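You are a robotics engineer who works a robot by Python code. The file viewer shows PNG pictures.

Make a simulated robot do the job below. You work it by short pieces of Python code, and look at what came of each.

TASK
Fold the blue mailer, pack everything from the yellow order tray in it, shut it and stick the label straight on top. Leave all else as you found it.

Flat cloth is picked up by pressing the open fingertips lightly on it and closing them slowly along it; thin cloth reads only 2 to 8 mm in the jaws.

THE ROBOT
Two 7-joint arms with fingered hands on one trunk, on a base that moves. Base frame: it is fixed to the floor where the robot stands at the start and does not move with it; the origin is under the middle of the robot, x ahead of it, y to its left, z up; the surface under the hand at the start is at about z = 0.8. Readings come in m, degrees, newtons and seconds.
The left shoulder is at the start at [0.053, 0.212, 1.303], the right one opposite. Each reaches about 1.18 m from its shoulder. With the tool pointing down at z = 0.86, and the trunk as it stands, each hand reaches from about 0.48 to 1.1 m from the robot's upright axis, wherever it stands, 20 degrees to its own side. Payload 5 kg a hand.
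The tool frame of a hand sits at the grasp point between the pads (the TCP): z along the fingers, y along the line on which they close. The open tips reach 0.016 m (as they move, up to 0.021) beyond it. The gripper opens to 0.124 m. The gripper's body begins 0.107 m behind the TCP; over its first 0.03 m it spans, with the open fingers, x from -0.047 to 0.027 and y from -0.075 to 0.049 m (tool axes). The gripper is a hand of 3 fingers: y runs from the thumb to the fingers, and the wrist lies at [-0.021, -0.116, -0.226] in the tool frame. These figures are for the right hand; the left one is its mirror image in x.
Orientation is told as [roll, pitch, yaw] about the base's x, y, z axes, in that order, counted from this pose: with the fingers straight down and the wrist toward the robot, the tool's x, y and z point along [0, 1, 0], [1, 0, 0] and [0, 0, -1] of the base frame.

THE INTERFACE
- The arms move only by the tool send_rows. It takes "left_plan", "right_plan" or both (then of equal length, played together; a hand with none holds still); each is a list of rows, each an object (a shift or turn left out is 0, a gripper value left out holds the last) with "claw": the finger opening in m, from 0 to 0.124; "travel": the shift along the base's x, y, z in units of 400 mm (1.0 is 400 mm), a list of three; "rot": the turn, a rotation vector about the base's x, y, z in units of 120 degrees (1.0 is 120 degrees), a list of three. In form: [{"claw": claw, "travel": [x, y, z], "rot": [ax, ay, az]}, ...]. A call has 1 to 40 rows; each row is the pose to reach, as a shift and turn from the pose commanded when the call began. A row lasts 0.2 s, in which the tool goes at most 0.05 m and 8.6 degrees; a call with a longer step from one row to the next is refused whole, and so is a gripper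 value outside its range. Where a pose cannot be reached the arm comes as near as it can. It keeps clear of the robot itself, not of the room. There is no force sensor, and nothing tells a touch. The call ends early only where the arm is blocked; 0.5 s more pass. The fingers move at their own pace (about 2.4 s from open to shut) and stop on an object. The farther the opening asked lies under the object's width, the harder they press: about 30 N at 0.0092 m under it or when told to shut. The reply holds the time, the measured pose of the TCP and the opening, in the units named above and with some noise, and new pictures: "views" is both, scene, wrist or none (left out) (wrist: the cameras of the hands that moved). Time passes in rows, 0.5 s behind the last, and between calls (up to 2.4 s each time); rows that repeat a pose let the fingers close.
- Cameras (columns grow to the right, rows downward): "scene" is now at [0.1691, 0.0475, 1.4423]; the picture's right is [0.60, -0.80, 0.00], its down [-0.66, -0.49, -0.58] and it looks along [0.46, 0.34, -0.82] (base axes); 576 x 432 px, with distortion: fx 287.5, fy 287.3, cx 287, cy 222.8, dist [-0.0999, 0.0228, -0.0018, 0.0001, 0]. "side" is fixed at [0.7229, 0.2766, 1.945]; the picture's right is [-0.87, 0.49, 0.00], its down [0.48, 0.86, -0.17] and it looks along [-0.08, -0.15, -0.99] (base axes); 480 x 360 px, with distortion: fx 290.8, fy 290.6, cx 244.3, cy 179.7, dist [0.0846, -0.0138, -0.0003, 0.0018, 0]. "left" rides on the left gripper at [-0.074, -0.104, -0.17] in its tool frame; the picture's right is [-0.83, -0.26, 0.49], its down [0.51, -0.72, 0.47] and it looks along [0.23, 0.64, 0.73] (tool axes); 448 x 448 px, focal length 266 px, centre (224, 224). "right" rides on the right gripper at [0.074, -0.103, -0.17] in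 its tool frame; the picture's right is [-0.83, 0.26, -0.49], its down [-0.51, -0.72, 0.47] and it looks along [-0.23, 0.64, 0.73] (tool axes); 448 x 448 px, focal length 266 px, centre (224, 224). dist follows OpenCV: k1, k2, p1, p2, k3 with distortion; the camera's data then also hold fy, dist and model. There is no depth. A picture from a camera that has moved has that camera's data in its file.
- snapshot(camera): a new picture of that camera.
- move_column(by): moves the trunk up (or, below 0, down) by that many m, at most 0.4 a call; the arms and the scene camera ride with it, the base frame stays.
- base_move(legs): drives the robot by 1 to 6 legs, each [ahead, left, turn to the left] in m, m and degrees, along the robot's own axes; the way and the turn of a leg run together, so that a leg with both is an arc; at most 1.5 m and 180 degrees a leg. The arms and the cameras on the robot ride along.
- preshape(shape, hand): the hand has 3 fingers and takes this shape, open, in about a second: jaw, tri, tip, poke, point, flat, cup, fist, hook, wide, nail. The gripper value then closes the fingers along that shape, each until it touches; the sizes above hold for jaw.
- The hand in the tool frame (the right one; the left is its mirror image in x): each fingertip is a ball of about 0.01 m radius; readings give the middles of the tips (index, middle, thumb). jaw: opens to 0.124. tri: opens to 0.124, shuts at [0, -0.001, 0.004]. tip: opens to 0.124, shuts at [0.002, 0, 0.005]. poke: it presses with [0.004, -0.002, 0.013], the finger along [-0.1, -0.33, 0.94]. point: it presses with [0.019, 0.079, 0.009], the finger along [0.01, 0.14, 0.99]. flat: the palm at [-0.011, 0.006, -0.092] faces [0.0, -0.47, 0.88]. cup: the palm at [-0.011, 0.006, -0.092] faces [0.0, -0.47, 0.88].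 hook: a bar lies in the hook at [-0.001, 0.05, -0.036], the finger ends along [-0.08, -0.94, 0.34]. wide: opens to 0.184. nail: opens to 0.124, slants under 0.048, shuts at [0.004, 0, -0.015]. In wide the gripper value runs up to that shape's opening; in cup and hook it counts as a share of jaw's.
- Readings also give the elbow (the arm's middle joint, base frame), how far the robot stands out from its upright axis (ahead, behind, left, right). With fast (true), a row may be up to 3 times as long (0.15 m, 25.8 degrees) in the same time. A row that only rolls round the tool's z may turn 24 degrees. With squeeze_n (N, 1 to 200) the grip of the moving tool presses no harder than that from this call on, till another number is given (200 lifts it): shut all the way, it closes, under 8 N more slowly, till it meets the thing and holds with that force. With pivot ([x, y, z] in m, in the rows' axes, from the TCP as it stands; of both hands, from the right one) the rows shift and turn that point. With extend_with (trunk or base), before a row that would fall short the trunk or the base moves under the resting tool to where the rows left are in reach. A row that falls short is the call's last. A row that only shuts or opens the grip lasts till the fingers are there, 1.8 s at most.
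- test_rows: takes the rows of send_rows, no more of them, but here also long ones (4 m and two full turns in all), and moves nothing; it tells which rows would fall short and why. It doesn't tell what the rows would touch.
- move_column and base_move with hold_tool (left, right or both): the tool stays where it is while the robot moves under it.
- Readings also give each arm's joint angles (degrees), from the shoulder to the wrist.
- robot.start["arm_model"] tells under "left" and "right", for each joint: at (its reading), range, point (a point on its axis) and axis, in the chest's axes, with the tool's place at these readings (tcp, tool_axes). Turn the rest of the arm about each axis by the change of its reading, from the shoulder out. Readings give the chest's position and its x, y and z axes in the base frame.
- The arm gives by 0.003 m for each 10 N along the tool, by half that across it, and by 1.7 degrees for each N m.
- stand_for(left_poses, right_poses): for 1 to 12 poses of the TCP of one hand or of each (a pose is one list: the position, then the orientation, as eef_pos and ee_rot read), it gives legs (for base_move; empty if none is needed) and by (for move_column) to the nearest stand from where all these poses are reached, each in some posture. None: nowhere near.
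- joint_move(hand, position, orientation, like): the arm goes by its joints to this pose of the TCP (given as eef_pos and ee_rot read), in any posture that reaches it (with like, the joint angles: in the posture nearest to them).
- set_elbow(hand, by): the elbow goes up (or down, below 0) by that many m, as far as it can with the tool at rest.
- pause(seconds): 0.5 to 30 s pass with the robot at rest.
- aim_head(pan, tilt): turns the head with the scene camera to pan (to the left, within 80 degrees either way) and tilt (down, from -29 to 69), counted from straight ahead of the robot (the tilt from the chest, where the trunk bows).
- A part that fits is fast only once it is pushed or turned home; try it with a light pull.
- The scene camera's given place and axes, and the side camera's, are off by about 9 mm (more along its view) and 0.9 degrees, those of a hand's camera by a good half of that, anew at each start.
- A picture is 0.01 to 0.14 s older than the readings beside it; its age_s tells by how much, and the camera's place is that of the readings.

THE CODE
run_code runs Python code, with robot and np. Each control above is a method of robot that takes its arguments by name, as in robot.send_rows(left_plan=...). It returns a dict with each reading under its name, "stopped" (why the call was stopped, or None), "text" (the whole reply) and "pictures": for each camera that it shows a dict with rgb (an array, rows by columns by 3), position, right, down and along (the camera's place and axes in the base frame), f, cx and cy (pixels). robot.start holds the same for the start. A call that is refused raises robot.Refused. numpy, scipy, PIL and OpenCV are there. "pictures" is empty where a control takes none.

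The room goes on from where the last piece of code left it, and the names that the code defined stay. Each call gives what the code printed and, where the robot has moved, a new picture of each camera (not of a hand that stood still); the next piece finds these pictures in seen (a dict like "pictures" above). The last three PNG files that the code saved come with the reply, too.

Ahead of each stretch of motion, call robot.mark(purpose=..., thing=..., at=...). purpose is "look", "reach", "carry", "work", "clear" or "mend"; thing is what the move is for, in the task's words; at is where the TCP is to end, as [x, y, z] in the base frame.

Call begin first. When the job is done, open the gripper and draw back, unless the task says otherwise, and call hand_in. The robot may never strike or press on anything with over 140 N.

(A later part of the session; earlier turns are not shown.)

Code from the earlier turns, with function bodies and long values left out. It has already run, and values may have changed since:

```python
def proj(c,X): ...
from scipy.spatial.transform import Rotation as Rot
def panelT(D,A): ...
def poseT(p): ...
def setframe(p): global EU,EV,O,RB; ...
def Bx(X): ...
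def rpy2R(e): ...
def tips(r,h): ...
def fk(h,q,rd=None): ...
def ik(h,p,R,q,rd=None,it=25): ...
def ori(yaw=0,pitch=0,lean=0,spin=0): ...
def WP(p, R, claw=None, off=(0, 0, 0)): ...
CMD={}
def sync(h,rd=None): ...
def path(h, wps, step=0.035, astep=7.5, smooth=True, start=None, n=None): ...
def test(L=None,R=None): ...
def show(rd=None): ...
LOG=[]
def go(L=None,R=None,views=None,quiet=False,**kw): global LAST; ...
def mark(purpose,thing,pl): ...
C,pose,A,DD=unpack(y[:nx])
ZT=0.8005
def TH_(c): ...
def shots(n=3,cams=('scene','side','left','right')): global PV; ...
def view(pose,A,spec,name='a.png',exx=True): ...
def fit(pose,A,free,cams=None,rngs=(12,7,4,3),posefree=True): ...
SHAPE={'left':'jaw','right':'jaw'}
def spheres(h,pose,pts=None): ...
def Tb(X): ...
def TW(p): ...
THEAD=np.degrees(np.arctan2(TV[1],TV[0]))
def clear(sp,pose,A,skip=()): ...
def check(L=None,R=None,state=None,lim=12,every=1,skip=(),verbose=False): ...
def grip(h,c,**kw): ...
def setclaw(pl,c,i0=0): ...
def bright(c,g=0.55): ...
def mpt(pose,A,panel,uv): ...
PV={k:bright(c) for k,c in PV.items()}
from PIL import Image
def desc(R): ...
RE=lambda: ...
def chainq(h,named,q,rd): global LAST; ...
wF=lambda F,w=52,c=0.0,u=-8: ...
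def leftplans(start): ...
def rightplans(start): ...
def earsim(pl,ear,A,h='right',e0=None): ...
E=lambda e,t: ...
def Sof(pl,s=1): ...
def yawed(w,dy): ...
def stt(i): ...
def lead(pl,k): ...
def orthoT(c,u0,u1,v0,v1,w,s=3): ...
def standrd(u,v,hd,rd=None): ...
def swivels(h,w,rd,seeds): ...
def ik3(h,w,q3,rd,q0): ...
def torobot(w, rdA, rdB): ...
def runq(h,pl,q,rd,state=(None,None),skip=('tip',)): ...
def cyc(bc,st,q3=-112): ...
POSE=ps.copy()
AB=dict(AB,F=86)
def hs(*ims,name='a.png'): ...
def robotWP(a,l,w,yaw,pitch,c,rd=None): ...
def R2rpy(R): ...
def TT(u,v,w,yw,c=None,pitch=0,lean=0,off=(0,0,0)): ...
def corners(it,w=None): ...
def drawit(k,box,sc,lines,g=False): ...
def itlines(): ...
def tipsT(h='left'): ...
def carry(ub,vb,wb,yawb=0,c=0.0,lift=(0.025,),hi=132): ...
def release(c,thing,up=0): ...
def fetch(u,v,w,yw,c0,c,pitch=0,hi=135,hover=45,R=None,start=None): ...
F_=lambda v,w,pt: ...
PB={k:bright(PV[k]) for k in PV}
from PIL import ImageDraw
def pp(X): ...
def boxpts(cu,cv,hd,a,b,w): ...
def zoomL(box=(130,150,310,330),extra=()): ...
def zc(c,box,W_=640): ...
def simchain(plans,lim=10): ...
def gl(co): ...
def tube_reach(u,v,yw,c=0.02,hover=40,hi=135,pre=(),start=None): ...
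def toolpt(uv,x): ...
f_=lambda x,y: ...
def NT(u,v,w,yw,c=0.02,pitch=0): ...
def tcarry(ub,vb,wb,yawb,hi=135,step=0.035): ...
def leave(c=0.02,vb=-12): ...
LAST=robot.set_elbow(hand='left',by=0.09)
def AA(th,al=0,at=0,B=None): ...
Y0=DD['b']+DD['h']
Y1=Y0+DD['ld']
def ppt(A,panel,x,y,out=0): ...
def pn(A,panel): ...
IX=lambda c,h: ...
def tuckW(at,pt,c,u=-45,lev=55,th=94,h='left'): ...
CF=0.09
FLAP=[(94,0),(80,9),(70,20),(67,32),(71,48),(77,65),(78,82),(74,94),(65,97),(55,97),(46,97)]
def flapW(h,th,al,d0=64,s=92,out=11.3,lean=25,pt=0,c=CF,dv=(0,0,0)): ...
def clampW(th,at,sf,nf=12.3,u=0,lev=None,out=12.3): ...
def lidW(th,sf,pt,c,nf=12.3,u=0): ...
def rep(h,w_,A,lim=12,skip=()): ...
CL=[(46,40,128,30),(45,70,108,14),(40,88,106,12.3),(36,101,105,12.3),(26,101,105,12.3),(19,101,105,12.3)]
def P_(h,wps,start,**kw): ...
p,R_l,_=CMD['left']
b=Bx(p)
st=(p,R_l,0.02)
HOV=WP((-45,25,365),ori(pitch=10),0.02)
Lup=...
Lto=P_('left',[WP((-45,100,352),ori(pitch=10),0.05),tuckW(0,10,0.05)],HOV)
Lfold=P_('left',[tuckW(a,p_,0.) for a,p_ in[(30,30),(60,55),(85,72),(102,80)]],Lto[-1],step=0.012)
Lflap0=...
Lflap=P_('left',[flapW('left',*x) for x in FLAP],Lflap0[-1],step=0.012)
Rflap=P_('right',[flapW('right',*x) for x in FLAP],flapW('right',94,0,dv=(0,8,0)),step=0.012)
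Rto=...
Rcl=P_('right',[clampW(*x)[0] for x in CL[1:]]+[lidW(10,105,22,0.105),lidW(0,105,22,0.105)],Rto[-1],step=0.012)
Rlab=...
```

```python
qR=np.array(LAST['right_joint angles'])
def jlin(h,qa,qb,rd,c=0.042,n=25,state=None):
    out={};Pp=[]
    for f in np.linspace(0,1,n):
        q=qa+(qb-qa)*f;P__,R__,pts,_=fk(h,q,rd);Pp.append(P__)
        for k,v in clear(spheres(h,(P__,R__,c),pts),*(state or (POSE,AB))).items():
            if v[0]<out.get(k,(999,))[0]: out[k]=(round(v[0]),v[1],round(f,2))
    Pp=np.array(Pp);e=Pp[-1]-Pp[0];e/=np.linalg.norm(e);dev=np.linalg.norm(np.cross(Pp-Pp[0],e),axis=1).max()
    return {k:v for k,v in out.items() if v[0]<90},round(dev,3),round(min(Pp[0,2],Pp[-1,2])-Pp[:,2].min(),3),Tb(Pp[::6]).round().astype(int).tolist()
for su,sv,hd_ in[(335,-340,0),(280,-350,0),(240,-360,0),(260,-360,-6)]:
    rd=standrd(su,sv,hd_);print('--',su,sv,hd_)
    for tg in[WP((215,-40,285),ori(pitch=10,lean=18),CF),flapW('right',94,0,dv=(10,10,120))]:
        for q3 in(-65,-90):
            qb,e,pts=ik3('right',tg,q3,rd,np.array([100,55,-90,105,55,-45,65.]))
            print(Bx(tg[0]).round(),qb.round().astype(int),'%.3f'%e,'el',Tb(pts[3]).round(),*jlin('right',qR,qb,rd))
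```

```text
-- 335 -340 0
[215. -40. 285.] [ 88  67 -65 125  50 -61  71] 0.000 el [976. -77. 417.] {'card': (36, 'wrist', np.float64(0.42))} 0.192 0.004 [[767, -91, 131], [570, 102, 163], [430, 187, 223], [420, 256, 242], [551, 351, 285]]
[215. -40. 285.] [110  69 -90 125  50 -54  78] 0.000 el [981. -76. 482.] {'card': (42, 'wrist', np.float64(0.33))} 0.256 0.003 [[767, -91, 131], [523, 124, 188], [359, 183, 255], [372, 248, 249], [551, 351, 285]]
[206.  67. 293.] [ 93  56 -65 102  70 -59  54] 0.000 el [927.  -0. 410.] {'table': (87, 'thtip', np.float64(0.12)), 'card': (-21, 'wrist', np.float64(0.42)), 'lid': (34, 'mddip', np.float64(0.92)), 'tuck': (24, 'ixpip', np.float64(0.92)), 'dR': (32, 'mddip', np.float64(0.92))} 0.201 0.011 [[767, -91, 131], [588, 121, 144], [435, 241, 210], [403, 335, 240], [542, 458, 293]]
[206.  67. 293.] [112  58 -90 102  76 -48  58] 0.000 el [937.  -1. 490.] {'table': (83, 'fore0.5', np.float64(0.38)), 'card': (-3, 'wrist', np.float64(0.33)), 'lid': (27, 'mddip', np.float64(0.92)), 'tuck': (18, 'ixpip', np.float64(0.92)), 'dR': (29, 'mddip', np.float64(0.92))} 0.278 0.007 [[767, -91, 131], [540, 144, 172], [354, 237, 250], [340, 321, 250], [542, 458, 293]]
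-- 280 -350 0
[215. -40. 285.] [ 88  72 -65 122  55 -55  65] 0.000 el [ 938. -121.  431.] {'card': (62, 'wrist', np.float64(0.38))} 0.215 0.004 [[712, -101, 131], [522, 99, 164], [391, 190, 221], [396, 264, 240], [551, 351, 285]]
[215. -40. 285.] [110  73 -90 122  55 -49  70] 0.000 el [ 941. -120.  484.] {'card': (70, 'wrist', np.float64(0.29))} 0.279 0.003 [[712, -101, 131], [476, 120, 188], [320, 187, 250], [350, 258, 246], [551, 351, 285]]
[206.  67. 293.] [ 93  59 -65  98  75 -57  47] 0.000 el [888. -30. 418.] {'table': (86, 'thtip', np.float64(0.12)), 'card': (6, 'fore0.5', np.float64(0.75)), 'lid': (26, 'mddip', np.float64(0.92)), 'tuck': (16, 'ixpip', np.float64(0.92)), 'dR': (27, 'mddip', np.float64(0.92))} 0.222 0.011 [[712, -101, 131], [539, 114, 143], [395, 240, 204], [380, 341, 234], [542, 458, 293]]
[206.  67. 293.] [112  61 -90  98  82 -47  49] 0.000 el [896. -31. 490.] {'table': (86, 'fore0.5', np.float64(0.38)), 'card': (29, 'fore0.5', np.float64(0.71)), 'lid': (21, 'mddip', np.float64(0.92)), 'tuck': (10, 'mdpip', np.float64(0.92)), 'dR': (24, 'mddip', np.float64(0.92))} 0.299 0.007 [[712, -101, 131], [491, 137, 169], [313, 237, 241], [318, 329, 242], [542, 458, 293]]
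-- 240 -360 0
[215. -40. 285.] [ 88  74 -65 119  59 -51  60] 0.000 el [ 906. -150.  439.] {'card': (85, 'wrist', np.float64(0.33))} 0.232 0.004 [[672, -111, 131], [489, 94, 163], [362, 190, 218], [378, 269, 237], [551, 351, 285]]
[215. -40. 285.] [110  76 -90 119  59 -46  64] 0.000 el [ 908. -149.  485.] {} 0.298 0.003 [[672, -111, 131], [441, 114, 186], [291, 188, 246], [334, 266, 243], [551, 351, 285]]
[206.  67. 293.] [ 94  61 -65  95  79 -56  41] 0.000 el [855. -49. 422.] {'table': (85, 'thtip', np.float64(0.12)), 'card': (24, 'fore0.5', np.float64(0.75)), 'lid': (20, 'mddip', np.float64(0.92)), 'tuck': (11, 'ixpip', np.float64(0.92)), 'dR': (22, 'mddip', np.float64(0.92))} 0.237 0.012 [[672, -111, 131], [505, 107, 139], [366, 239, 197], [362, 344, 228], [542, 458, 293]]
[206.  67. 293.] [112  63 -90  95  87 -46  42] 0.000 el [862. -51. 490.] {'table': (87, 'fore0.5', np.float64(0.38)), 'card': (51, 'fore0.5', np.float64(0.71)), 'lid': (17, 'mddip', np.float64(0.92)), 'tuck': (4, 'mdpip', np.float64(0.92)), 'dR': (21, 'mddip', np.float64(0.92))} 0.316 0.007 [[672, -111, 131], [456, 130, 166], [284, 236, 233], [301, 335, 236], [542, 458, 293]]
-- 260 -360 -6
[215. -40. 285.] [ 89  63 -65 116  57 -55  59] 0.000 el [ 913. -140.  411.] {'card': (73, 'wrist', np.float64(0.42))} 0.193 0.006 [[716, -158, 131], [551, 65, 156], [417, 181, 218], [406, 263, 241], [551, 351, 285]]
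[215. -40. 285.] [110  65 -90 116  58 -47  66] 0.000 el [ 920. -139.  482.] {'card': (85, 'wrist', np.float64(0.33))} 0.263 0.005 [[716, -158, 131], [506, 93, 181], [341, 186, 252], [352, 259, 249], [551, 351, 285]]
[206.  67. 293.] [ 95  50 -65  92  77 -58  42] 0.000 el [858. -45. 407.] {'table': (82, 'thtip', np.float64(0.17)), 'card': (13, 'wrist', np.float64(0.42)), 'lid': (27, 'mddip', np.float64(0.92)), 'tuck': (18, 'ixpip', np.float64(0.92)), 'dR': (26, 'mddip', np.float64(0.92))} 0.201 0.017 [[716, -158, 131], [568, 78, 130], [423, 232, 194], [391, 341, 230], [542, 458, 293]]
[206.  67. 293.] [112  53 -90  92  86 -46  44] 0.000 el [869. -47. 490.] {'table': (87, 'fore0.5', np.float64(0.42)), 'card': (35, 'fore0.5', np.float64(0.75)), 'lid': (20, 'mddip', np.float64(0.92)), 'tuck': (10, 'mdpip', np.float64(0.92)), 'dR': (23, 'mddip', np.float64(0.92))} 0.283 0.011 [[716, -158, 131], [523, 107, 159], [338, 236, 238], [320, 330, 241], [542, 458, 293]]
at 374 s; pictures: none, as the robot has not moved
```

```python
for su,sv,hd_ in[(300,-340,0),(270,-350,0),(230,-350,0)]:
    rd=standrd(su,sv,hd_);print('--',su,sv,hd_)
    tg=TT(540,170,260,8,CF,pitch=30,lean=8)
    qb,e,pts=ik3('right',tg,-85,rd,np.array([100,55,-90,105,55,-45,65.]))
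    print(qb.round().astype(int),'%.3f'%e,'el',Tb(pts[3]).round(),*jlin('right',qR,qb,rd))
    R0p=P_('right',[flapW('right',94,0,dv=(8,12,95)),flapW('right',94,0,dv=(0,8,0))],tg,step=0.045);q=qb
    for nm,pl_ in[('in',R0p),('flap',Rflap),('to',Rto),('cl',Rcl),('lab',Rlab)]:
        q,m=runq('right',pl_,q,rd);print('R',nm,m,q.round())
    q=np.array(LAST['left_joint angles']);q,m=runq('left',Lup,q,LAST)
    for f in np.linspace(0.1,1,10): q=ik('left',HOV[0],HOV[1],q,rd=standrd(769,-334,-26.5*(1-f)))[0]
    for f in np.linspace(0.1,1,10): q=ik('left',HOV[0],HOV[1],q,rd=standrd(769+(su-769)*f,-334+(sv+334)*f,0))[0]
    for nm,pl_ in[('to',Lto),('fold',Lfold),('flap0',Lflap0),('flap',Lflap)]:
        q,m=runq('left',pl_,q,rd);print('L',nm,m,q.round())
```

```text
-- 300 -340 0
[ 86  90 -84 144   7 -38  90] 0.061 el [ 993. -248.  478.] {} 0.187 0.005 [[732, -91, 131], [510, 107, 162], [386, 164, 201], [423, 198, 206], [561, 215, 244]]
R in margin 0(j4) |q6|min 41 el_w 419..465 {} ERR 0.020 [ 96.  59. -84. 100.  69. -42.  56.]
R flap margin 26(j4) |q6|min 41 el_w 393..423 {'card': (29, 'fore0.4')}  [ 88.  64. -85. 118.  46. -43.  78.]
R to margin 25(j4) |q6|min 43 el_w 409..475 {}  [108.  36. -88. 106.  64. -83.  73.]
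R cl margin 20(j4) |q6|min 78 el_w 350..454 {}  [  93.   38. -103.  122.    3.  -83.  100.]
R lab margin 13(j4) |q6|min 69 el_w 360..388 {'card': (-17, 'fore0.4'), 'disp': (14, 'thtip')}  [  87.   61. -111.  109.  -53.  -70.  130.]
L to margin 31(j6) |q6|min 77 el_w 471..498 {}  [109.  30. -83.  98.  44. -77.  70.]
L fold margin 25(j6) |q6|min 76 el_w 319..467 {}  [  89.   32. -104.  107.  -56.  -90.  110.]
L flap0 margin 12(j4) |q6|min 41 el_w 320..469 {}  [102.  53. -92. 100.  64. -41.  65.]
L flap margin 25(j4) |q6|min 41 el_w 397..436 {}  [ 94.  56. -92. 118.  41. -46.  87.]
-- 270 -350 0
[ 86  93 -84 144   7 -36  91] 0.043 el [ 964. -284.  491.] {} 0.201 0.005 [[702, -101, 131], [482, 99, 163], [365, 157, 201], [412, 191, 208], [556, 201, 249]]
R in margin 0(j4) |q6|min 41 el_w 419..476 {} ERR 0.003 [ 96.  60. -83.  97.  73. -41.  50.]
R flap margin 28(j4) |q6|min 40 el_w 398..423 {'card': (38, 'fore0.4')}  [ 88.  66. -84. 116.  50. -41.  73.]
R to margin 27(j4) |q6|min 41 el_w 414..471 {}  [107.  38. -87. 106.  64. -82.  69.]
R cl margin 20(j4) |q6|min 76 el_w 346..450 {}  [  91.   42. -100.  122.    2.  -80.   97.]
R lab margin 13(j4) |q6|min 64 el_w 355..388 {'card': (-6, 'fore0.4'), 'disp': (14, 'thtip')}  [  83.   63. -106.  107.  -55.  -65.  132.]
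L to margin 31(j6) |q6|min 77 el_w 472..500 {}  [109.  27. -84.  95.  44. -77.  70.]
L fold margin 23(j6) |q6|min 77 el_w 327..468 {}  [  91.   28. -106.  104.  -53.  -92.  111.]
L flap0 margin 15(j4) |q6|min 42 el_w 328..467 {}  [102.  50. -91.  99.  62. -42.  68.]
L flap margin 27(j4) |q6|min 42 el_w 390..431 {}  [ 94.  52. -91. 117.  40. -48.  89.]
-- 230 -350 0
[ 85  99 -84 144   5 -32  92] 0.027 el [ 923. -324.  512.] {} 0.22 0.004 [[662, -101, 131], [447, 102, 163], [339, 162, 199], [399, 194, 210], [552, 188, 253]]
R in margin 1(j4) |q6|min 38 el_w 412..494 {}  [ 92.  62. -78.  95.  77. -42.  43.]
R flap margin 29(j4) |q6|min 38 el_w 400..420 {}  [ 84.  69. -80. 114.  55. -39.  66.]
R to margin 29(j4) |q6|min 39 el_w 415..455 {}  [104.  42. -83. 107.  63. -83.  65.]
R cl margin 19(j4) |q6|min 74 el_w 333..434 {}  [ 86.  48. -95. 124.   1. -76.  93.]
R lab margin 13(j4) |q6|min 59 el_w 342..390 {'card': (6, 'fore0.4'), 'disp': (14, 'thtip')}  [ 76.  67. -97. 105. -59. -60. 134.]
L to margin 29(j6) |q6|min 78 el_w 474..502 {}  [110.  22. -84.  92.  44. -78.  72.]
L fold margin 19(j6) |q6|min 78 el_w 340..470 {}  [  94.   23. -109.  101.  -50.  -95.  111.]
L flap0 margin 16(j6) |q6|min 44 el_w 341..463 {}  [102.  47. -90.  99.  58. -44.  72.]
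L flap margin 27(j4) |q6|min 44 el_w 380..425 {}  [ 94.  48. -91. 116.  38. -51.  92.]
at 374 s; pictures: none, as the robot has not moved
```

```python
ST=(235,-360,0);rd=standrd(*ST)
for tg in[TT(550,260,270,5,CF,pitch=18,lean=12),TT(550,310,275,3,CF,pitch=12,lean=16)]:
  for q3 in(-75,-88):
    qb,e,pts=ik3('right',tg,q3,rd,np.array([100,55,-90,105,55,-45,65.]))
    print(qb.round().astype(int),'%.3f'%e,'el',Tb(pts[3]).round(),*jlin('right',qR,qb,rd))
    R0p=P_('right',[flapW('right',94,0,dv=(8,12,95)),flapW('right',94,0,dv=(0,8,0))],tg,step=0.045);q=qb
    for nm,pl_ in[('in',R0p),('flap',Rflap)]:
        q,m=runq('right',pl_,q,rd);print('   R',nm,m,q.round())
check(L=Lup,state=(POSE,AB),lim=15);test(L=Lup)
print(rep('left',(HOV[0],HOV[1],0.124),AB,lim=80))
```

```text
[ 90  86 -75 134  42 -44  69] 0.000 el [ 924. -238.  475.] {} 0.24 0.002 [[667, -111, 131], [459, 92, 178], [335, 159, 227], [376, 213, 231], [550, 260, 270]]
   R in margin 18(j4) |q6|min 42 el_w 405..461 {}  [ 91.  61. -76.  93.  77. -42.  42.]
   R flap margin 30(j4) |q6|min 39 el_w 393..413 {}  [ 84.  67. -79. 113.  55. -40.  65.]
[103  86 -88 134  41 -43  70] 0.000 el [ 924. -237.  482.] {} 0.27 0.001 [[667, -111, 131], [434, 101, 189], [303, 157, 238], [361, 212, 234], [550, 260, 270]]
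   R in margin 18(j4) |q6|min 37 el_w 441..477 {}  [101.  61. -90.  93.  80. -37.  44.]
   R flap margin 30(j4) |q6|min 35 el_w 424..446 {}  [ 94.  68. -92. 113.  55. -36.  69.]
[ 94  80 -75 124  56 -46  61] 0.000 el [ 914. -188.  464.] {} 0.253 0.002 [[667, -111, 131], [462, 99, 177], [330, 177, 232], [363, 243, 238], [550, 310, 275]]
   R in margin 27(j4) |q6|min 42 el_w 408..454 {}  [ 92.  61. -77.  93.  77. -42.  42.]
   R flap margin 30(j4) |q6|min 39 el_w 395..415 {}  [ 84.  67. -79. 113.  55. -39.  65.]
[106  80 -88 124  56 -44  62] 0.000 el [ 915. -187.  480.] {} 0.285 0.002 [[667, -111, 131], [438, 109, 189], [296, 175, 245], [345, 241, 240], [550, 310, 275]]
   R in margin 27(j4) |q6|min 37 el_w 443..478 {}  [102.  61. -90.  93.  80. -37.  44.]
   R flap margin 30(j4) |q6|min 35 el_w 425..447 {}  [ 95.  68. -92. 113.  54. -36.  70.]
every row is in reach
left fingertips at the last pose, as now bent (base frame): [[0.782, 0.463, 1.181], [0.754, 0.471, 1.233], [0.759, 0.457, 1.179]]
{'tuck': (38, 'ixtip')}
at 374 s; pictures: scene, side
```

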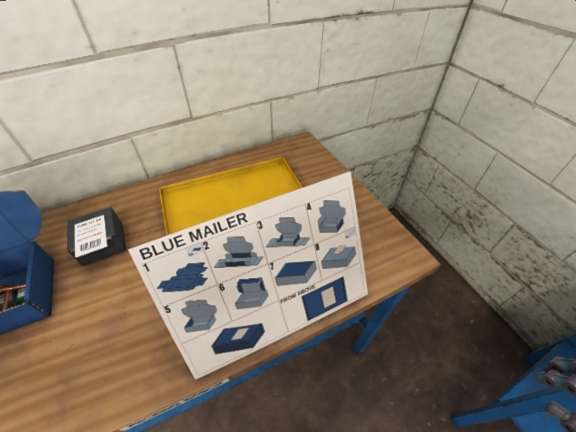

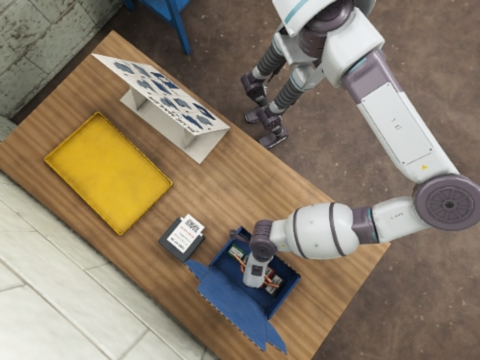

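```python
mark('clear','S-shaped copper tube',Lup)
go(L=Lup,squeeze_n=15)
robot.mark(purpose='reach',thing='tuck flap of the blue mailer',at=[float(v) for v in Lto[-1][0]])
LAST=robot.preshape(shape='jaw',hand='left');LOG.append(LAST);CMD['left']=(CMD['left'][0],CMD['left'][1],0.124);SHAPE['left']='jaw'
x,y,h0=LAST['robot x, y, heading'];d=TW((ST[0],ST[1],0))[:2]-[x,y];t=np.radians(THEAD)
legs=[[0,0,float(THEAD-h0)],[float(d@[np.cos(t),np.sin(t)]),float(d@[-np.sin(t),np.cos(t)]),0]];print(legs)
LAST=robot.base_move(legs=legs,hold_tool='left');LOG.append(LAST);print(LAST['text'])
show();sync('right');sync('left')
x=LAST['robot x, y, heading'];print(Tb(np.r_[x[:2],ZT]).round(),x[2]-THEAD)
```

```text
t 378.1 stopped None chest [ 455. -692.  502.]
l tcp [-45.783  25.541 364.1  ] err [-0.783  0.541 -0.9  ] 0.3deg grip 0.0209 tips [[-41.2, 43.6, 382.0], [-59.4, 11.7, 419.6], [-42.3, 2.7, 376.1]] el [-206. -542.  498.] q [112. 115. -81. 112.  73. -56.  28.]
r tcp [ 934.172 -689.25   130.8  ] err [0.165 1.226 0.3  ] 0.1deg grip 0.0427 tips [[925.6, -662.8, 147.4], [950.6, -663.3, 147.9], [934.4, -710.9, 107.5]] el [  572. -1151.   220.] q [-35.   8.  55. 133. 122. -57. -79.]
[[0, 0, 26.516954788219962], [-0.026591029038600014, 0.5337862375515914, 0]]
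t: 394.2
left_eef_pos: [0.7727, 0.4661, 1.1641]
left_ee_rot: [0.0, -10.0, 21.6]
left_gripper_width: 0.1169
left_shape: jaw
left_fingertips: [[-0.0094, 0.0713, 0.0036], [0.0149, 0.0716, 0.0045], [-0.0006, -0.0724, 0.0023]]
left_joint angles: [114.3, 26.1, -84.3, 103.7, 47.9, -85.0, 76.9]
left_elbow: [0.3453, 0.7735, 1.3164]
right_eef_pos: [0.4228, -0.0831, 0.9321]
right_ee_rot: [0.0, -42.2, 47.4]
right_gripper_width: 0.0427
right_shape: jaw
right_fingertips: [[0.0089, 0.0307, 0.0054], [-0.0161, 0.0309, 0.0049], [-0.0005, -0.0317, 0.0027]]
right_joint angles: [-35.1, 8.0, 54.7, 132.8, 121.7, -56.6, -78.8]
right_elbow: [-0.1591, -0.1866, 1.0201]
trunk travel left (down, up): [-0.483, 0.08]
robot x, y, heading: [0.028, 0.22, 22.3]
stands out: [0.872, 0.415, 0.464, 0.614]
chest position: [0.0639, 0.2346, 1.3008]
chest axes: [[0.8592, 0.35, -0.3732], [-0.3772, 0.9261, 0.0001], [0.3457, 0.1407, 0.9277]]
head pan, tilt: [0.0, 50.1]
t 394.2 stopped None chest [ -93. -719.  500.]
l tcp [-45.782  25.002 363.6  ] err [-0.782  0.002 -1.4  ] 0.1deg grip 0.1169 tips [[-36.3, 95.8, 372.4], [-60.6, 96.3, 371.6], [-45.3, -45.9, 348.8]] el [-489. -258.  516.] q [114.  26. -84. 104.  48. -85.  77.]
r tcp [ 335.123 -503.166  131.6  ] err [-598.884  187.31     1.1  ] 26.4deg grip 0.0427 tips [[315.7, -483.3, 148.2], [338.3, -472.6, 148.7], [345.0, -522.5, 108.3]] el [  216. -1082.   220.] q [-35.   8.  55. 133. 122. -57. -79.]
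[ 239. -365.    0.] 0.2830452117800384
at 394 s; pictures: scene, right, left, side
```

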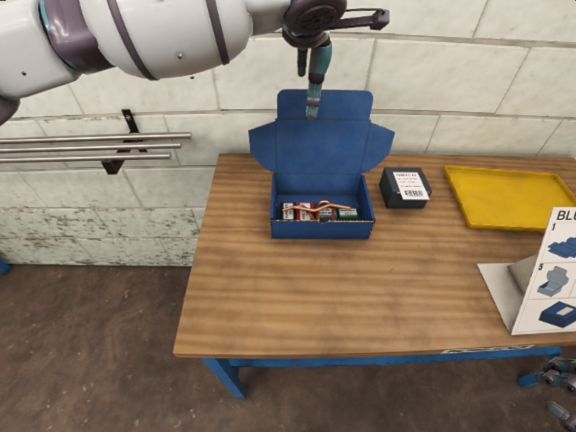

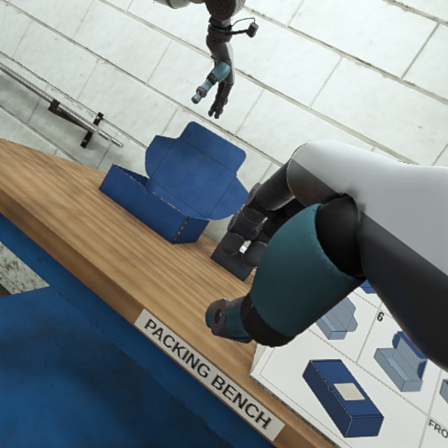

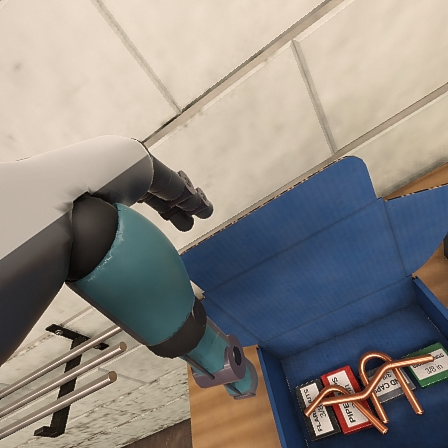

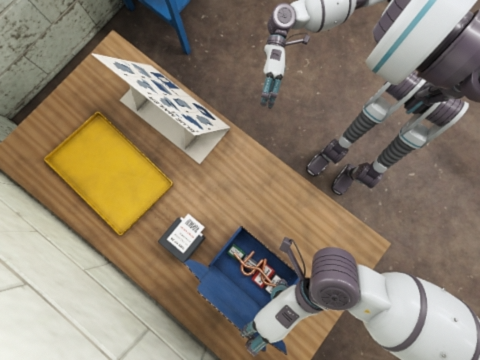

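```python
shots(4)
for k in PV:PB[k]=bright(PV[k])
PLAB5={k:PV[k] for k in PV}
ps,A_=fit(POSE,AB,['F','B','lid','tuck','dL','dR'],rngs=(7,4,3))
for cs_ in(['scene'],['left'],['right'],['side']):
    try: fit(ps,A_,['F','B','lid'],cams=cs_,rngs=(4,3))
    except Exception as e: print(cs_,e)
view(ps,A_,[('scene',4,(235,75,410,250)),('left',2,(170,140,448,448))],name='a.png',exx=False)
view(ps,A_,[('right',4,(90,110,260,260)),('side',4,(175,215,320,360))],name='b.png',exx=False)
```

```text
[152, 61, 156, 125] rms 0.51 centre [-0.642  0.439  1.5  ] heading 21.0 {'F': 84.1, 'B': 84.7, 'lid': 1.1, 'eFL': 90.0, 'eBL': 90.0, 'eFR': 90.0, 'eBR': 90.0, 'SL': 90.0, 'SR': 90.0, 'rL': 90.0, 'iL': 90.0, 'rR': 90.0, 'iR': 90.0, 'tuck': 2.5, 'dL': 0.6, 'dR': 0.7}
[173] rms 0.42 centre [-1.647  5.498  1.5  ] heading 20.6 {'F': 80.9, 'B': 88.0, 'lid': -1.5, 'eFL': 90.0, 'eBL': 90.0, 'eFR': 90.0, 'eBR': 90.0, 'SL': 90.0, 'SR': 90.0, 'rL': 90.0, 'iL': 90.0, 'rR': 90.0, 'iR': 90.0, 'tuck': 2.5, 'dL': 0.6, 'dR': 0.7}
[156] rms 0.43 centre [0.015 0.429 1.5  ] heading 21.2 {'F': 84.1, 'B': 84.7, 'lid': 1.1, 'eFL': 90.0, 'eBL': 90.0, 'eFR': 90.0, 'eBR': 90.0, 'SL': 90.0, 'SR': 90.0, 'rL': 90.0, 'iL': 90.0, 'rR': 90.0, 'iR': 90.0, 'tuck': 2.5, 'dL': 0.6, 'dR': 0.7}
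[127] rms 0.48 centre [-3.747 10.874  1.5  ] heading 22.2 {'F': 84.1, 'B': 86.9, 'lid': -2.8, 'eFL': 90.0, 'eBL': 90.0, 'eFR': 90.0, 'eBR': 90.0, 'SL': 90.0, 'SR': 90.0, 'rL': 90.0, 'iL': 90.0, 'rR': 90.0, 'iR': 90.0, 'tuck': 2.5, 'dL': 0.6, 'dR': 0.7}
[84] rms 0.39 centre [-1.991 -4.75   1.5  ] heading 20.5 {'F': 81.5, 'B': 81.1, 'lid': 4.5, 'eFL': 90.0, 'eBL': 90.0, 'eFR': 90.0, 'eBR': 90.0, 'SL': 90.0, 'SR': 90.0, 'rL': 90.0, 'iL': 90.0, 'rR': 90.0, 'iR': 90.0, 'tuck': 2.5, 'dL': 0.6, 'dR': 0.7}
at 398 s; pictures: a.png, b.png
```

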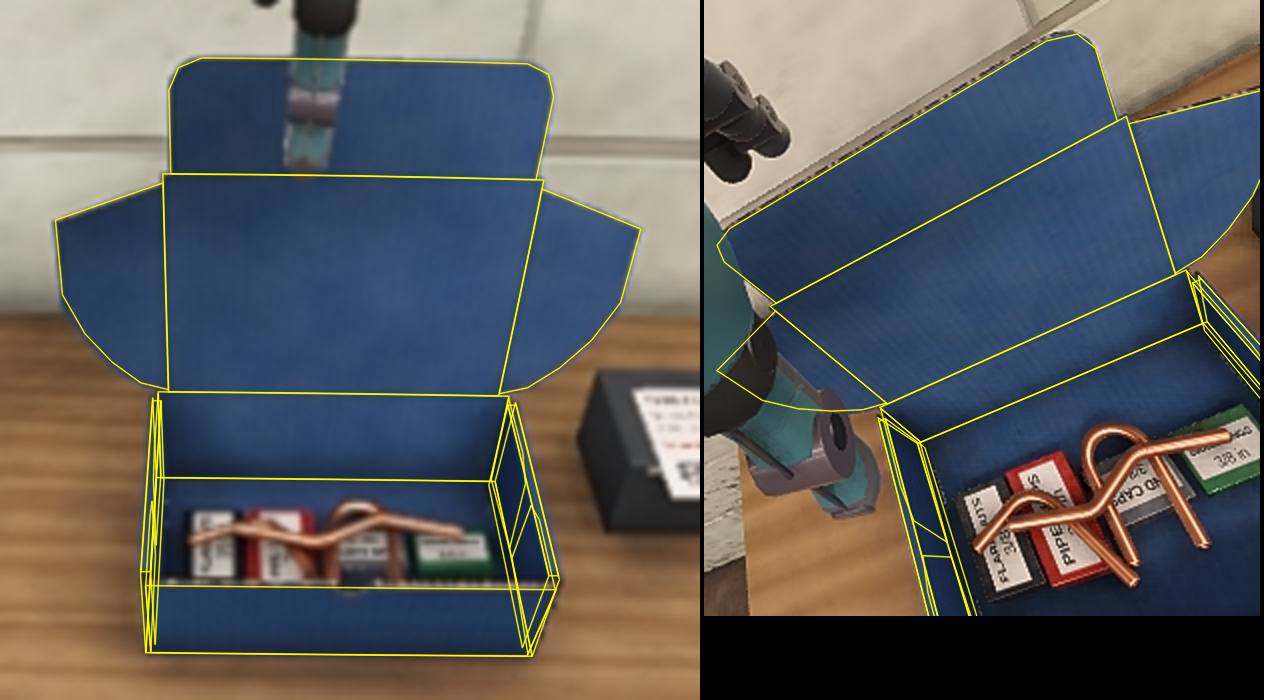

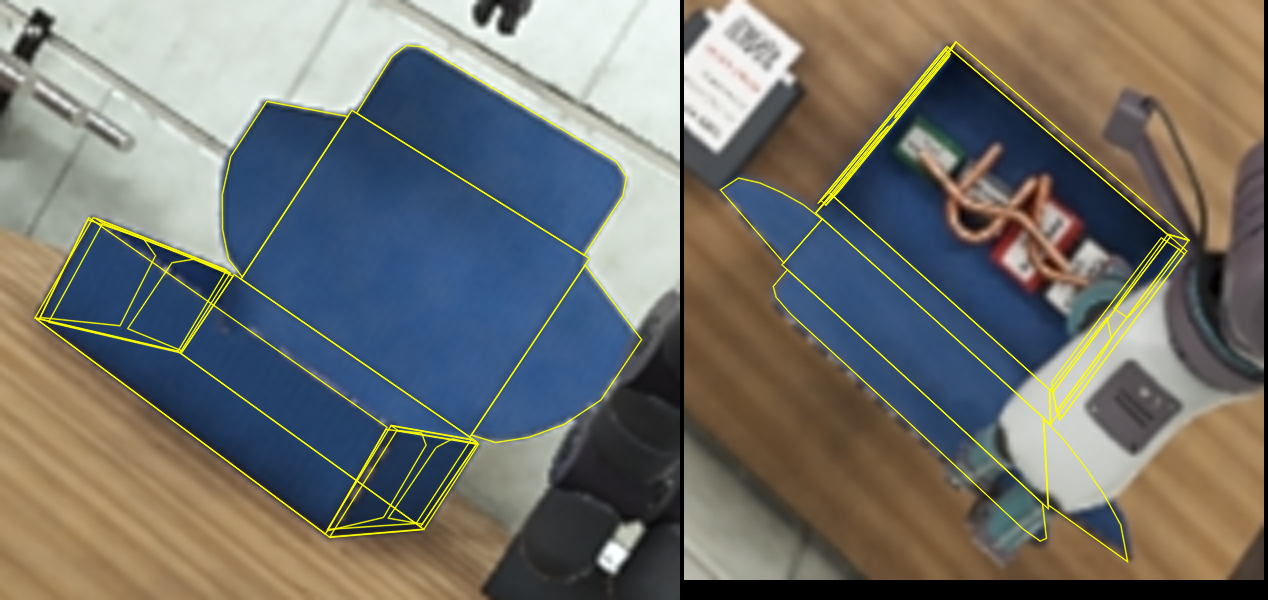

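```python
POSE=ps.copy();POSE[3]=21.1;setframe(POSE);AB.update(F=87,B=85,lid=1)
tg=TT(550,310,275,3,0.042,pitch=12,lean=16)
qR=np.array(LAST['right_joint angles'])
qb,e,pts=ik3('right',tg,-80,LAST,np.array([100,55,-90,105,55,-45,65.]));print(qb.round(),e,jlin('right',qR,qb,LAST))
rpy=R2rpy(tg[1]);print(rpy,np.degrees(Rot.from_matrix(rpy2R(rpy)@tg[1].T).magnitude()))
robot.mark(purpose='reach',thing='right dust flap of the blue mailer',at=[float(v) for v in flapW('right',94,0)[0]])
LAST=robot.joint_move(hand='right',position=[float(v) for v in tg[0]],orientation=[float(v) for v in rpy],like=[float(v) for v in qb]);LOG.append(LAST)
CMD['right']=tg;show()
```

```text
[ 98.  80. -80. 124.  56. -45.  62.] 6.39777698892201e-15 ({}, np.float64(0.264), np.float64(0.002), [[669, -114, 131], [455, 101, 181], [318, 176, 237], [356, 242, 239], [550, 310, 275]])
[ 16.339 -11.529  21.664] 6.54574217843402e-15
t 406.4 stopped None chest [ -85. -721.  502.]
l tcp [-45.618  24.068 363.4  ] err [-0.223 -0.021 -0.2  ] 0.1deg grip 0.1169 tips [[-36.8, 95.0, 372.1], [-61.1, 95.2, 371.3], [-44.4, -46.9, 348.7]] el [-486. -264.  516.] q [114.  26. -84. 104.  48. -85.  77.]
r tcp [215.046 -79.301 275.   ] err [-1.035  0.005  0.   ] 0.2deg grip 0.0427 tips [[204.7, -48.8, 278.5], [228.8, -47.0, 272.0], [215.1, -109.8, 266.1]] el [ 587. -572.  466.] q [ 94.  80. -76. 124.  56. -46.  61.]
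at 407 s; pictures: scene, right, side
```

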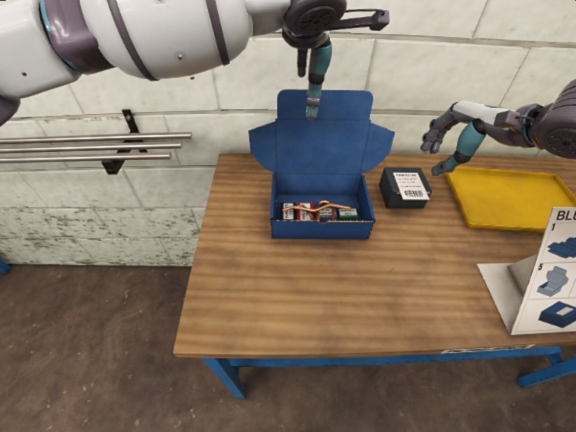

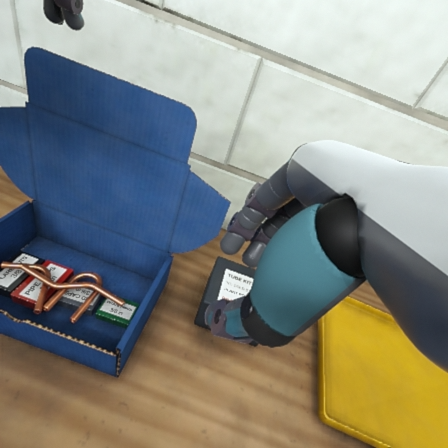

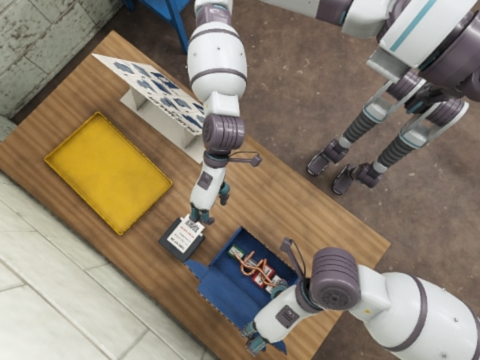

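```python
shots(3,('right','left','scene'))
for k in PV:PB[k]=bright(PV[k])
ps,A_=fit(POSE,AB,['B','lid','tuck','dL','dR'],cams=['right','left'],rngs=(5,3))
Lto=path('left',[WP((-45,95,355),ori(pitch=10),0.07),WP((-45,104,335),ori(pitch=10),0.04),tuckW(2,10,0.03)+(0.012,)],step=0.03)
Lto=setclaw(Lto,0.03)
print(len(Lto));check(L=Lto,state=(POSE,AB),lim=8)
mark('reach','tuck flap of the blue mailer',Lto)
go(L=Lto);grip('left',0.0,squeeze_n=15)
shots(3,('right','left'))
for k in PV:PB[k]=bright(PV[k])
zoomL((120,170,320,370)).save('a.png')
```

```text
[171, 159] rms 0.56 centre [-0.16  -0.407  1.5  ] heading 21.1 {'F': 87.0, 'B': 84.5, 'lid': 1.2, 'eFL': 90.0, 'eBL': 90.0, 'eFR': 90.0, 'eBR': 90.0, 'SL': 90.0, 'SR': 90.0, 'rL': 90.0, 'iL': 90.0, 'rR': 90.0, 'iR': 90.0, 'tuck': 2.8, 'dL': 10.0, 'dR': 0.8}
11
t 412.5 stopped None chest [ -86. -720.  499.]
l tcp [-44.373 105.907 309.1  ] err [ 0.627 -0.548 -0.729] 0.3deg grip 0.029 tips [[-35.6, 131.1, 307.8], [-59.0, 131.2, 308.6], [-44.0, 80.6, 301.0]] el [-456. -253.  486.] q [111.  23. -86.  91.  45. -76.  71.]
r tcp [215.341 -79.093 275.3  ] err [-0.741  0.213  0.3  ] 0.1deg grip 0.0427 tips [[205.0, -48.6, 278.7], [229.1, -46.8, 272.4], [215.4, -109.6, 266.4]] el [ 589. -570.  461.] q [ 94.  80. -75. 124.  56. -46.  61.]
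t 414.0 stopped None chest [ -86. -720.  499.]
l tcp [-44.43  106.036 309.1  ] err [ 0.57  -0.418 -0.729] 0.3deg grip 0.0006 tips [[-35.6, 113.6, 305.7], [-59.1, 113.6, 306.8], [-44.5, 95.4, 304.0]] el [-456. -253.  486.] q [111.  23. -86.  91.  45. -76.  71.]
r tcp [215.247 -79.057 275.   ] err [-0.834  0.249  0.   ] 0.1deg grip 0.0427 tips [[204.9, -48.5, 278.4], [229.0, -46.8, 272.1], [215.3, -109.6, 266.1]] el [ 589. -570.  461.] q [ 94.  80. -75. 124.  56. -46.  61.]
at 414 s; pictures: scene, left, side, a.png
```

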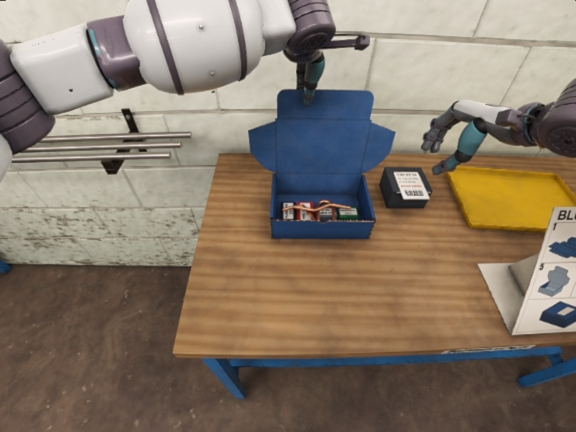

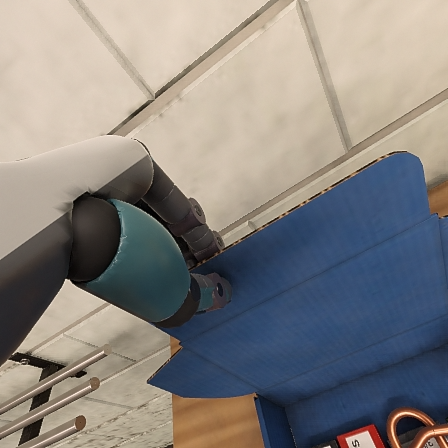

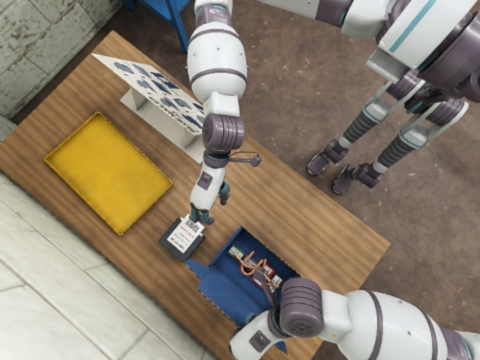

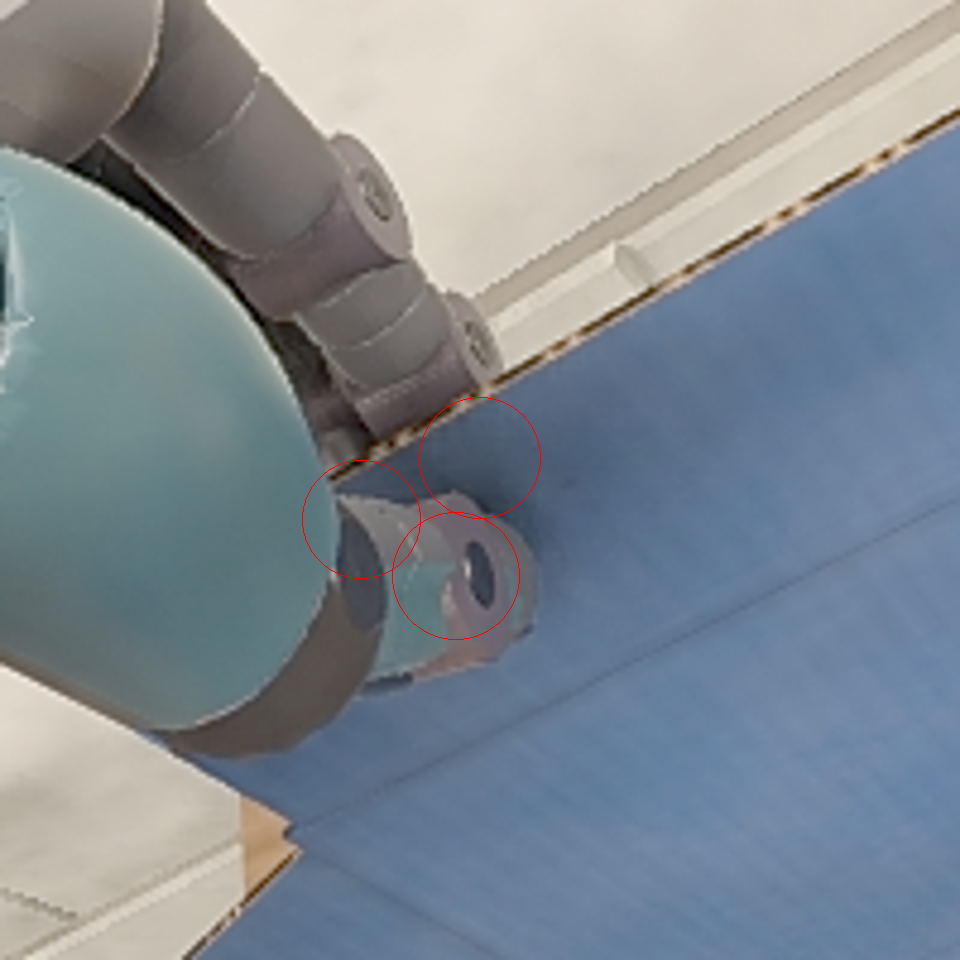

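```python
Lfold=path('left',[tuckW(a,p_,0.,th=t_) for a,p_,t_ in[(16,22,94),(32,35,93.5),(48,47,93),(64,59,93),(80,70,93),(92,77,93),(102,82,93)]],step=0.012,astep=6.5)
print(len(Lfold));mark('work','tuck flap of the blue mailer',Lfold)
go(L=Lfold)
shots(3)
for k in PV:PB[k]=bright(PV[k])
ps,A_=fit(POSE,AA(93,0,100),['B','lid','tuck','dL','dR'],cams=['right','scene','side'],rngs=(9,5,3))
view(ps,A_,[('scene',4,(235,75,410,250)),('right',2.5,(0,30,260,330))],name='a.png',exx=False)
```

```text
12
t 416.9 stopped None chest [ -84. -720.  501.]
l tcp [-44.111  43.53  246.2  ] err [ 0.889 -0.463  3.143] 0.6deg grip 0.0002 tips [[-36.1, 51.3, 254.6], [-58.5, 49.5, 255.0], [-44.3, 44.6, 236.3]] el [-463. -282.  343.] q [  94.   23. -110.   99.  -52.  -94.  113.]
r tcp [216.842 -78.814 276.2  ] err [0.76  0.491 1.2  ] 0.1deg grip 0.0427 tips [[206.5, -48.3, 279.6], [230.6, -46.6, 273.3], [216.9, -109.4, 267.3]] el [ 589. -569.  470.] q [ 94.  80. -75. 124.  56. -46.  61.]
[103, 76, 34] rms 0.52 centre [ 0.707 -1.512  1.5  ] heading 21.3 {'F': 87.0, 'B': 82.8, 'lid': 6.4, 'eFL': 90.0, 'eBL': 90.0, 'eFR': 90.0, 'eBR': 90.0, 'SL': 90.0, 'SR': 90.0, 'rL': 90.0, 'iL': 90.0, 'rR': 90.0, 'iR': 90.0, 'dL': 2.3, 'dR': -0.6, 'tuck': 94.9}
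at 417 s; pictures: scene, left, side, a.png
```

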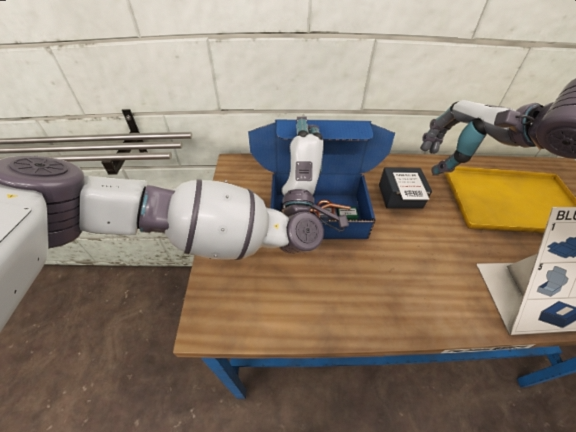

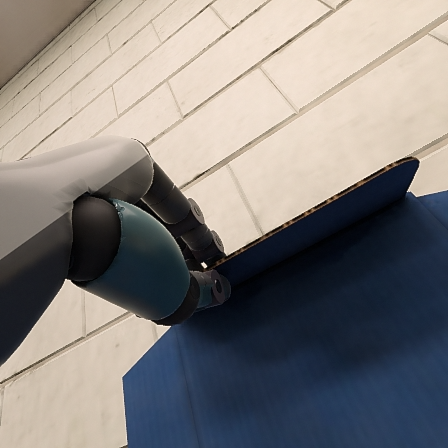

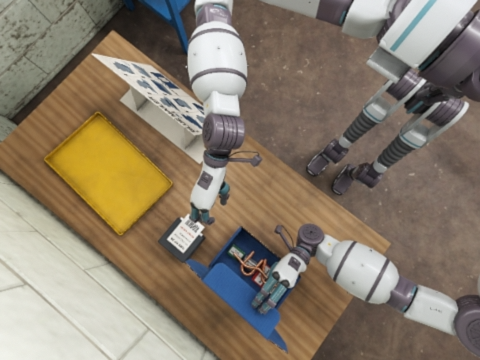

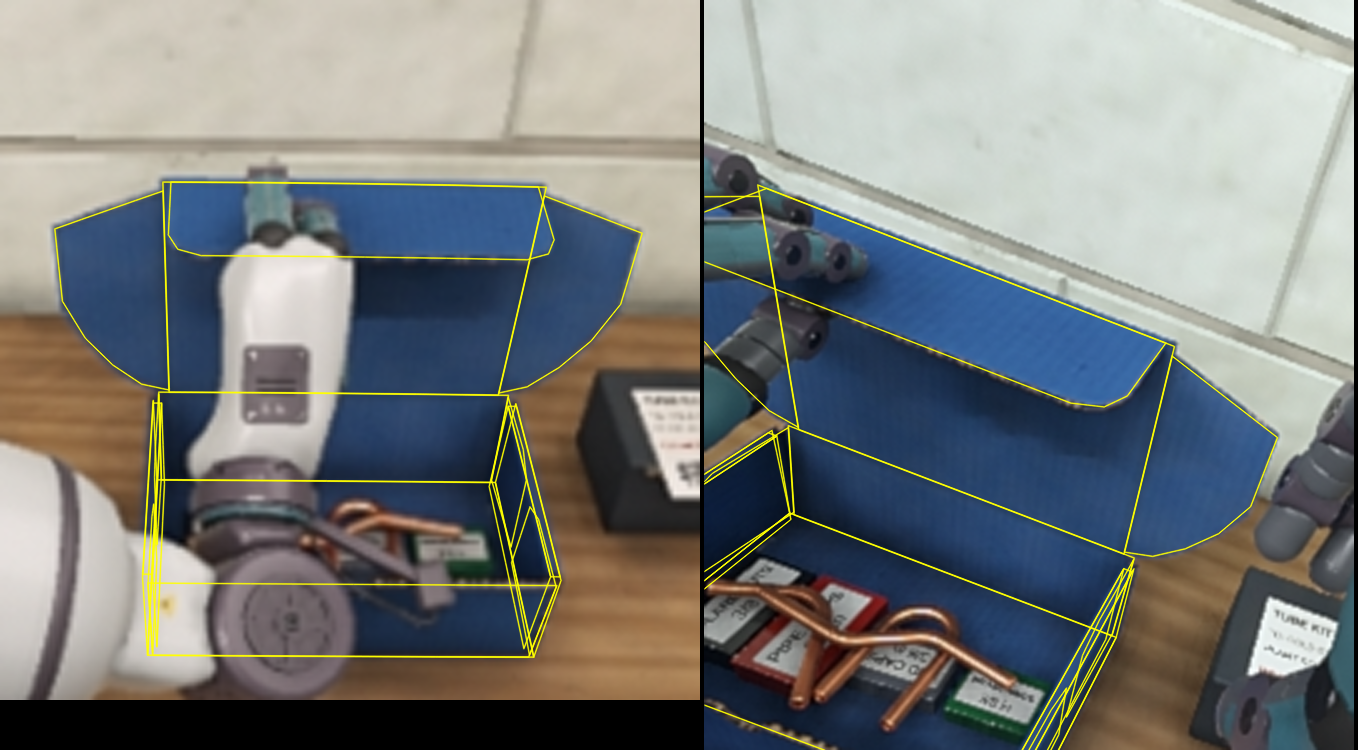

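```python
L1=path('left',[tuckW(108,84,0.,th=93)],step=0.012)
L2=path('left',[tuckW(90,72,0.02,th=93),tuckW(55,48,0.06,th=93,lev=62),WP((-125,58,300),ori(pitch=25,lean=-14),CF),flapW('left',94,0,dv=(10,10,100)),flapW('left',94,0,dv=(1,9,35)),flapW('left',94,0,dv=(0,7,0))+(0.02,)],start=L1[-1],step=0.035)
L2=lead(L2,1)
n=len(L1)+len(L2)
Rin=path('right',[flapW('right',94,0,dv=(10,10,100)),flapW('right',94,0,dv=(1,9,35)),flapW('right',94,0,dv=(0,7,0))+(0.02,)],step=0.02)
Rin=[(CMD['right'][0],CMD['right'][1],CF)]*(n-len(Rin))+setclaw(Rin,CF)
print(len(L1),len(L2),len(Rin))
ats=lambda i:(POSE,AA(94,0,[100,90,78,66,54,44][i] if i<6 else 38))
check(L=L1+L2,R=Rin,state=ats,lim=10,verbose=6);test(L=L1+L2,R=Rin)
```

```text
1 17 18
0  l q[  93   23 -110   97  -54  -95  114] el[-126  118  335] r q[ 94  79 -75 124  56 -46  61] el[ 915 -187  465] l:ixtip-tuck -10
1  l:ixtip-tuck -1
2  l:ixtip-tuck 1
3  l:ixtip-tuck 4
4  l:ixtip-tuck 7
5  l:ixtip-tuck 10
6  l q[102  28 -96 112  -7 -83  96] el[-168  123  417] r q[ 96  73 -75 114  64 -47  54] el[ 898 -137  455]
12  l q[107  47 -87 104  53 -52  76] el[-300   40  468] r q[ 98  62 -75  95  81 -50  42] el[856 -55 443]
15  l:ixtip-dL 7 r:ixtip-dR 7
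16  l:ixtip-dL 8 r:ixtip-dR 7
17  l q[101  46 -90  97  61 -43  68] el[-293   41  425] r q[ 92  61 -78  94  76 -42  44] el[851 -55 410] l:ixtip-dL 8 r:ixtip-dR 8
every row is in reach
left fingertips at the last pose, as now bent (base frame): [[0.767, 0.615, 0.971], [0.761, 0.635, 0.962], [0.747, 0.616, 0.97]]
right fingertips at the last pose, as now bent (base frame): [[0.922, 0.275, 0.972], [0.93, 0.255, 0.962], [0.866, 0.245, 0.971]]
at 417 s; pictures: scene, side
```

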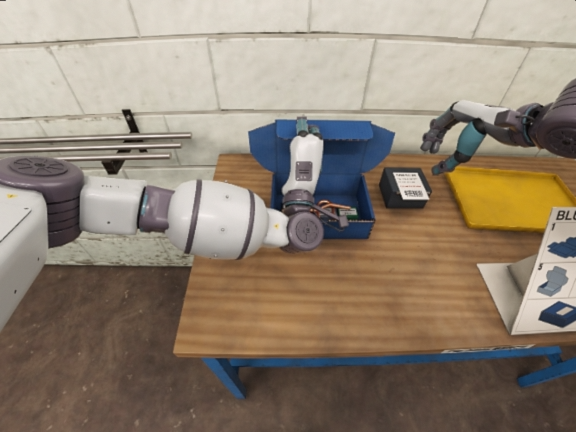

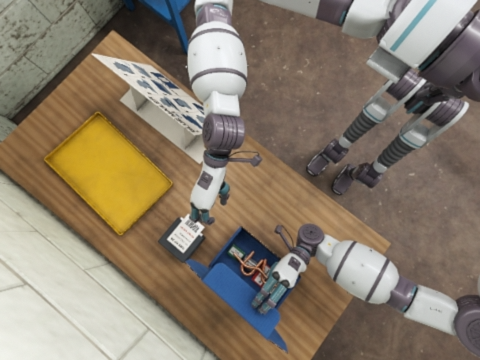

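```python
go(L=L1+L2[:5],R=Rin[:6],quiet=True,squeeze_n=30)
robot.mark(purpose='reach',thing='dust flaps of the blue mailer',at=[float(v) for v in L2[-1][0]])
go(L=L2[5:],R=Rin[6:])
shots(3)
for k in PV:PB[k]=bright(PV[k])
ps,A_=fit(POSE,AA(94,0,35),['B','lid','tuck','dL','dR'],rngs=(9,5,3))
view(ps,A_,[('scene',3,(205,55,440,260))],name='a.png',exx=False)
def zoomH(h,box,W_=640):
    c=PB[h];sc=W_/(box[2]-box[0]);im=Image.fromarray(zc(c,box,W_));d=ImageDraw.Draw(im)
    for t in tips(LAST,h):
        x,y=((proj(c,t[None])+0.5-np.array(box[:2]))*sc)[0];r=sc*266*0.01/np.dot(t-c['position'],c['along']);d.ellipse([x-r,y-r,x+r,y+r],outline=(255,0,0))
    return np.array(im)
hs(zoomH('left',(140,120,400,380)),zoomH('right',(48,120,308,380)),name='b.png')
```

```text
t 421.8 stopped None chest [ -85. -720.  502.]
l tcp [-194.829   65.995  172.5  ] err [ 1.195  2.395 -0.468] 0.1deg grip 0.0896 tips [[-183.9, 120.1, 170.8], [-206.5, 121.0, 160.7], [-192.9, 10.1, 169.0]] el [-622. -360.  424.] q [101.  46. -90.  96.  61. -44.  68.]
r tcp [196.557  64.175 171.9  ] err [ 0.534  0.575 -1.068] 0.2deg grip 0.0886 tips [[187.0, 118.4, 171.0], [208.8, 119.5, 160.6], [195.0, 9.3, 168.3]] el [ 521. -441.  407.] q [ 91.  61. -77.  94.  76. -42.  43.]
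[120, 28, 88, 89] rms 0.62 centre [ 0.11  -1.495  1.5  ] heading 21.4 {'F': 87.0, 'B': 83.9, 'lid': 3.2, 'eFL': 90.0, 'eBL': 90.0, 'eFR': 90.0, 'eBR': 90.0, 'SL': 90.0, 'SR': 90.0, 'rL': 90.0, 'iL': 90.0, 'rR': 90.0, 'iR': 90.0, 'dL': 5.3, 'dR': 2.9, 'tuck': 37.0}
at 422 s; pictures: scene, right, left, side, a.png, b.png
```

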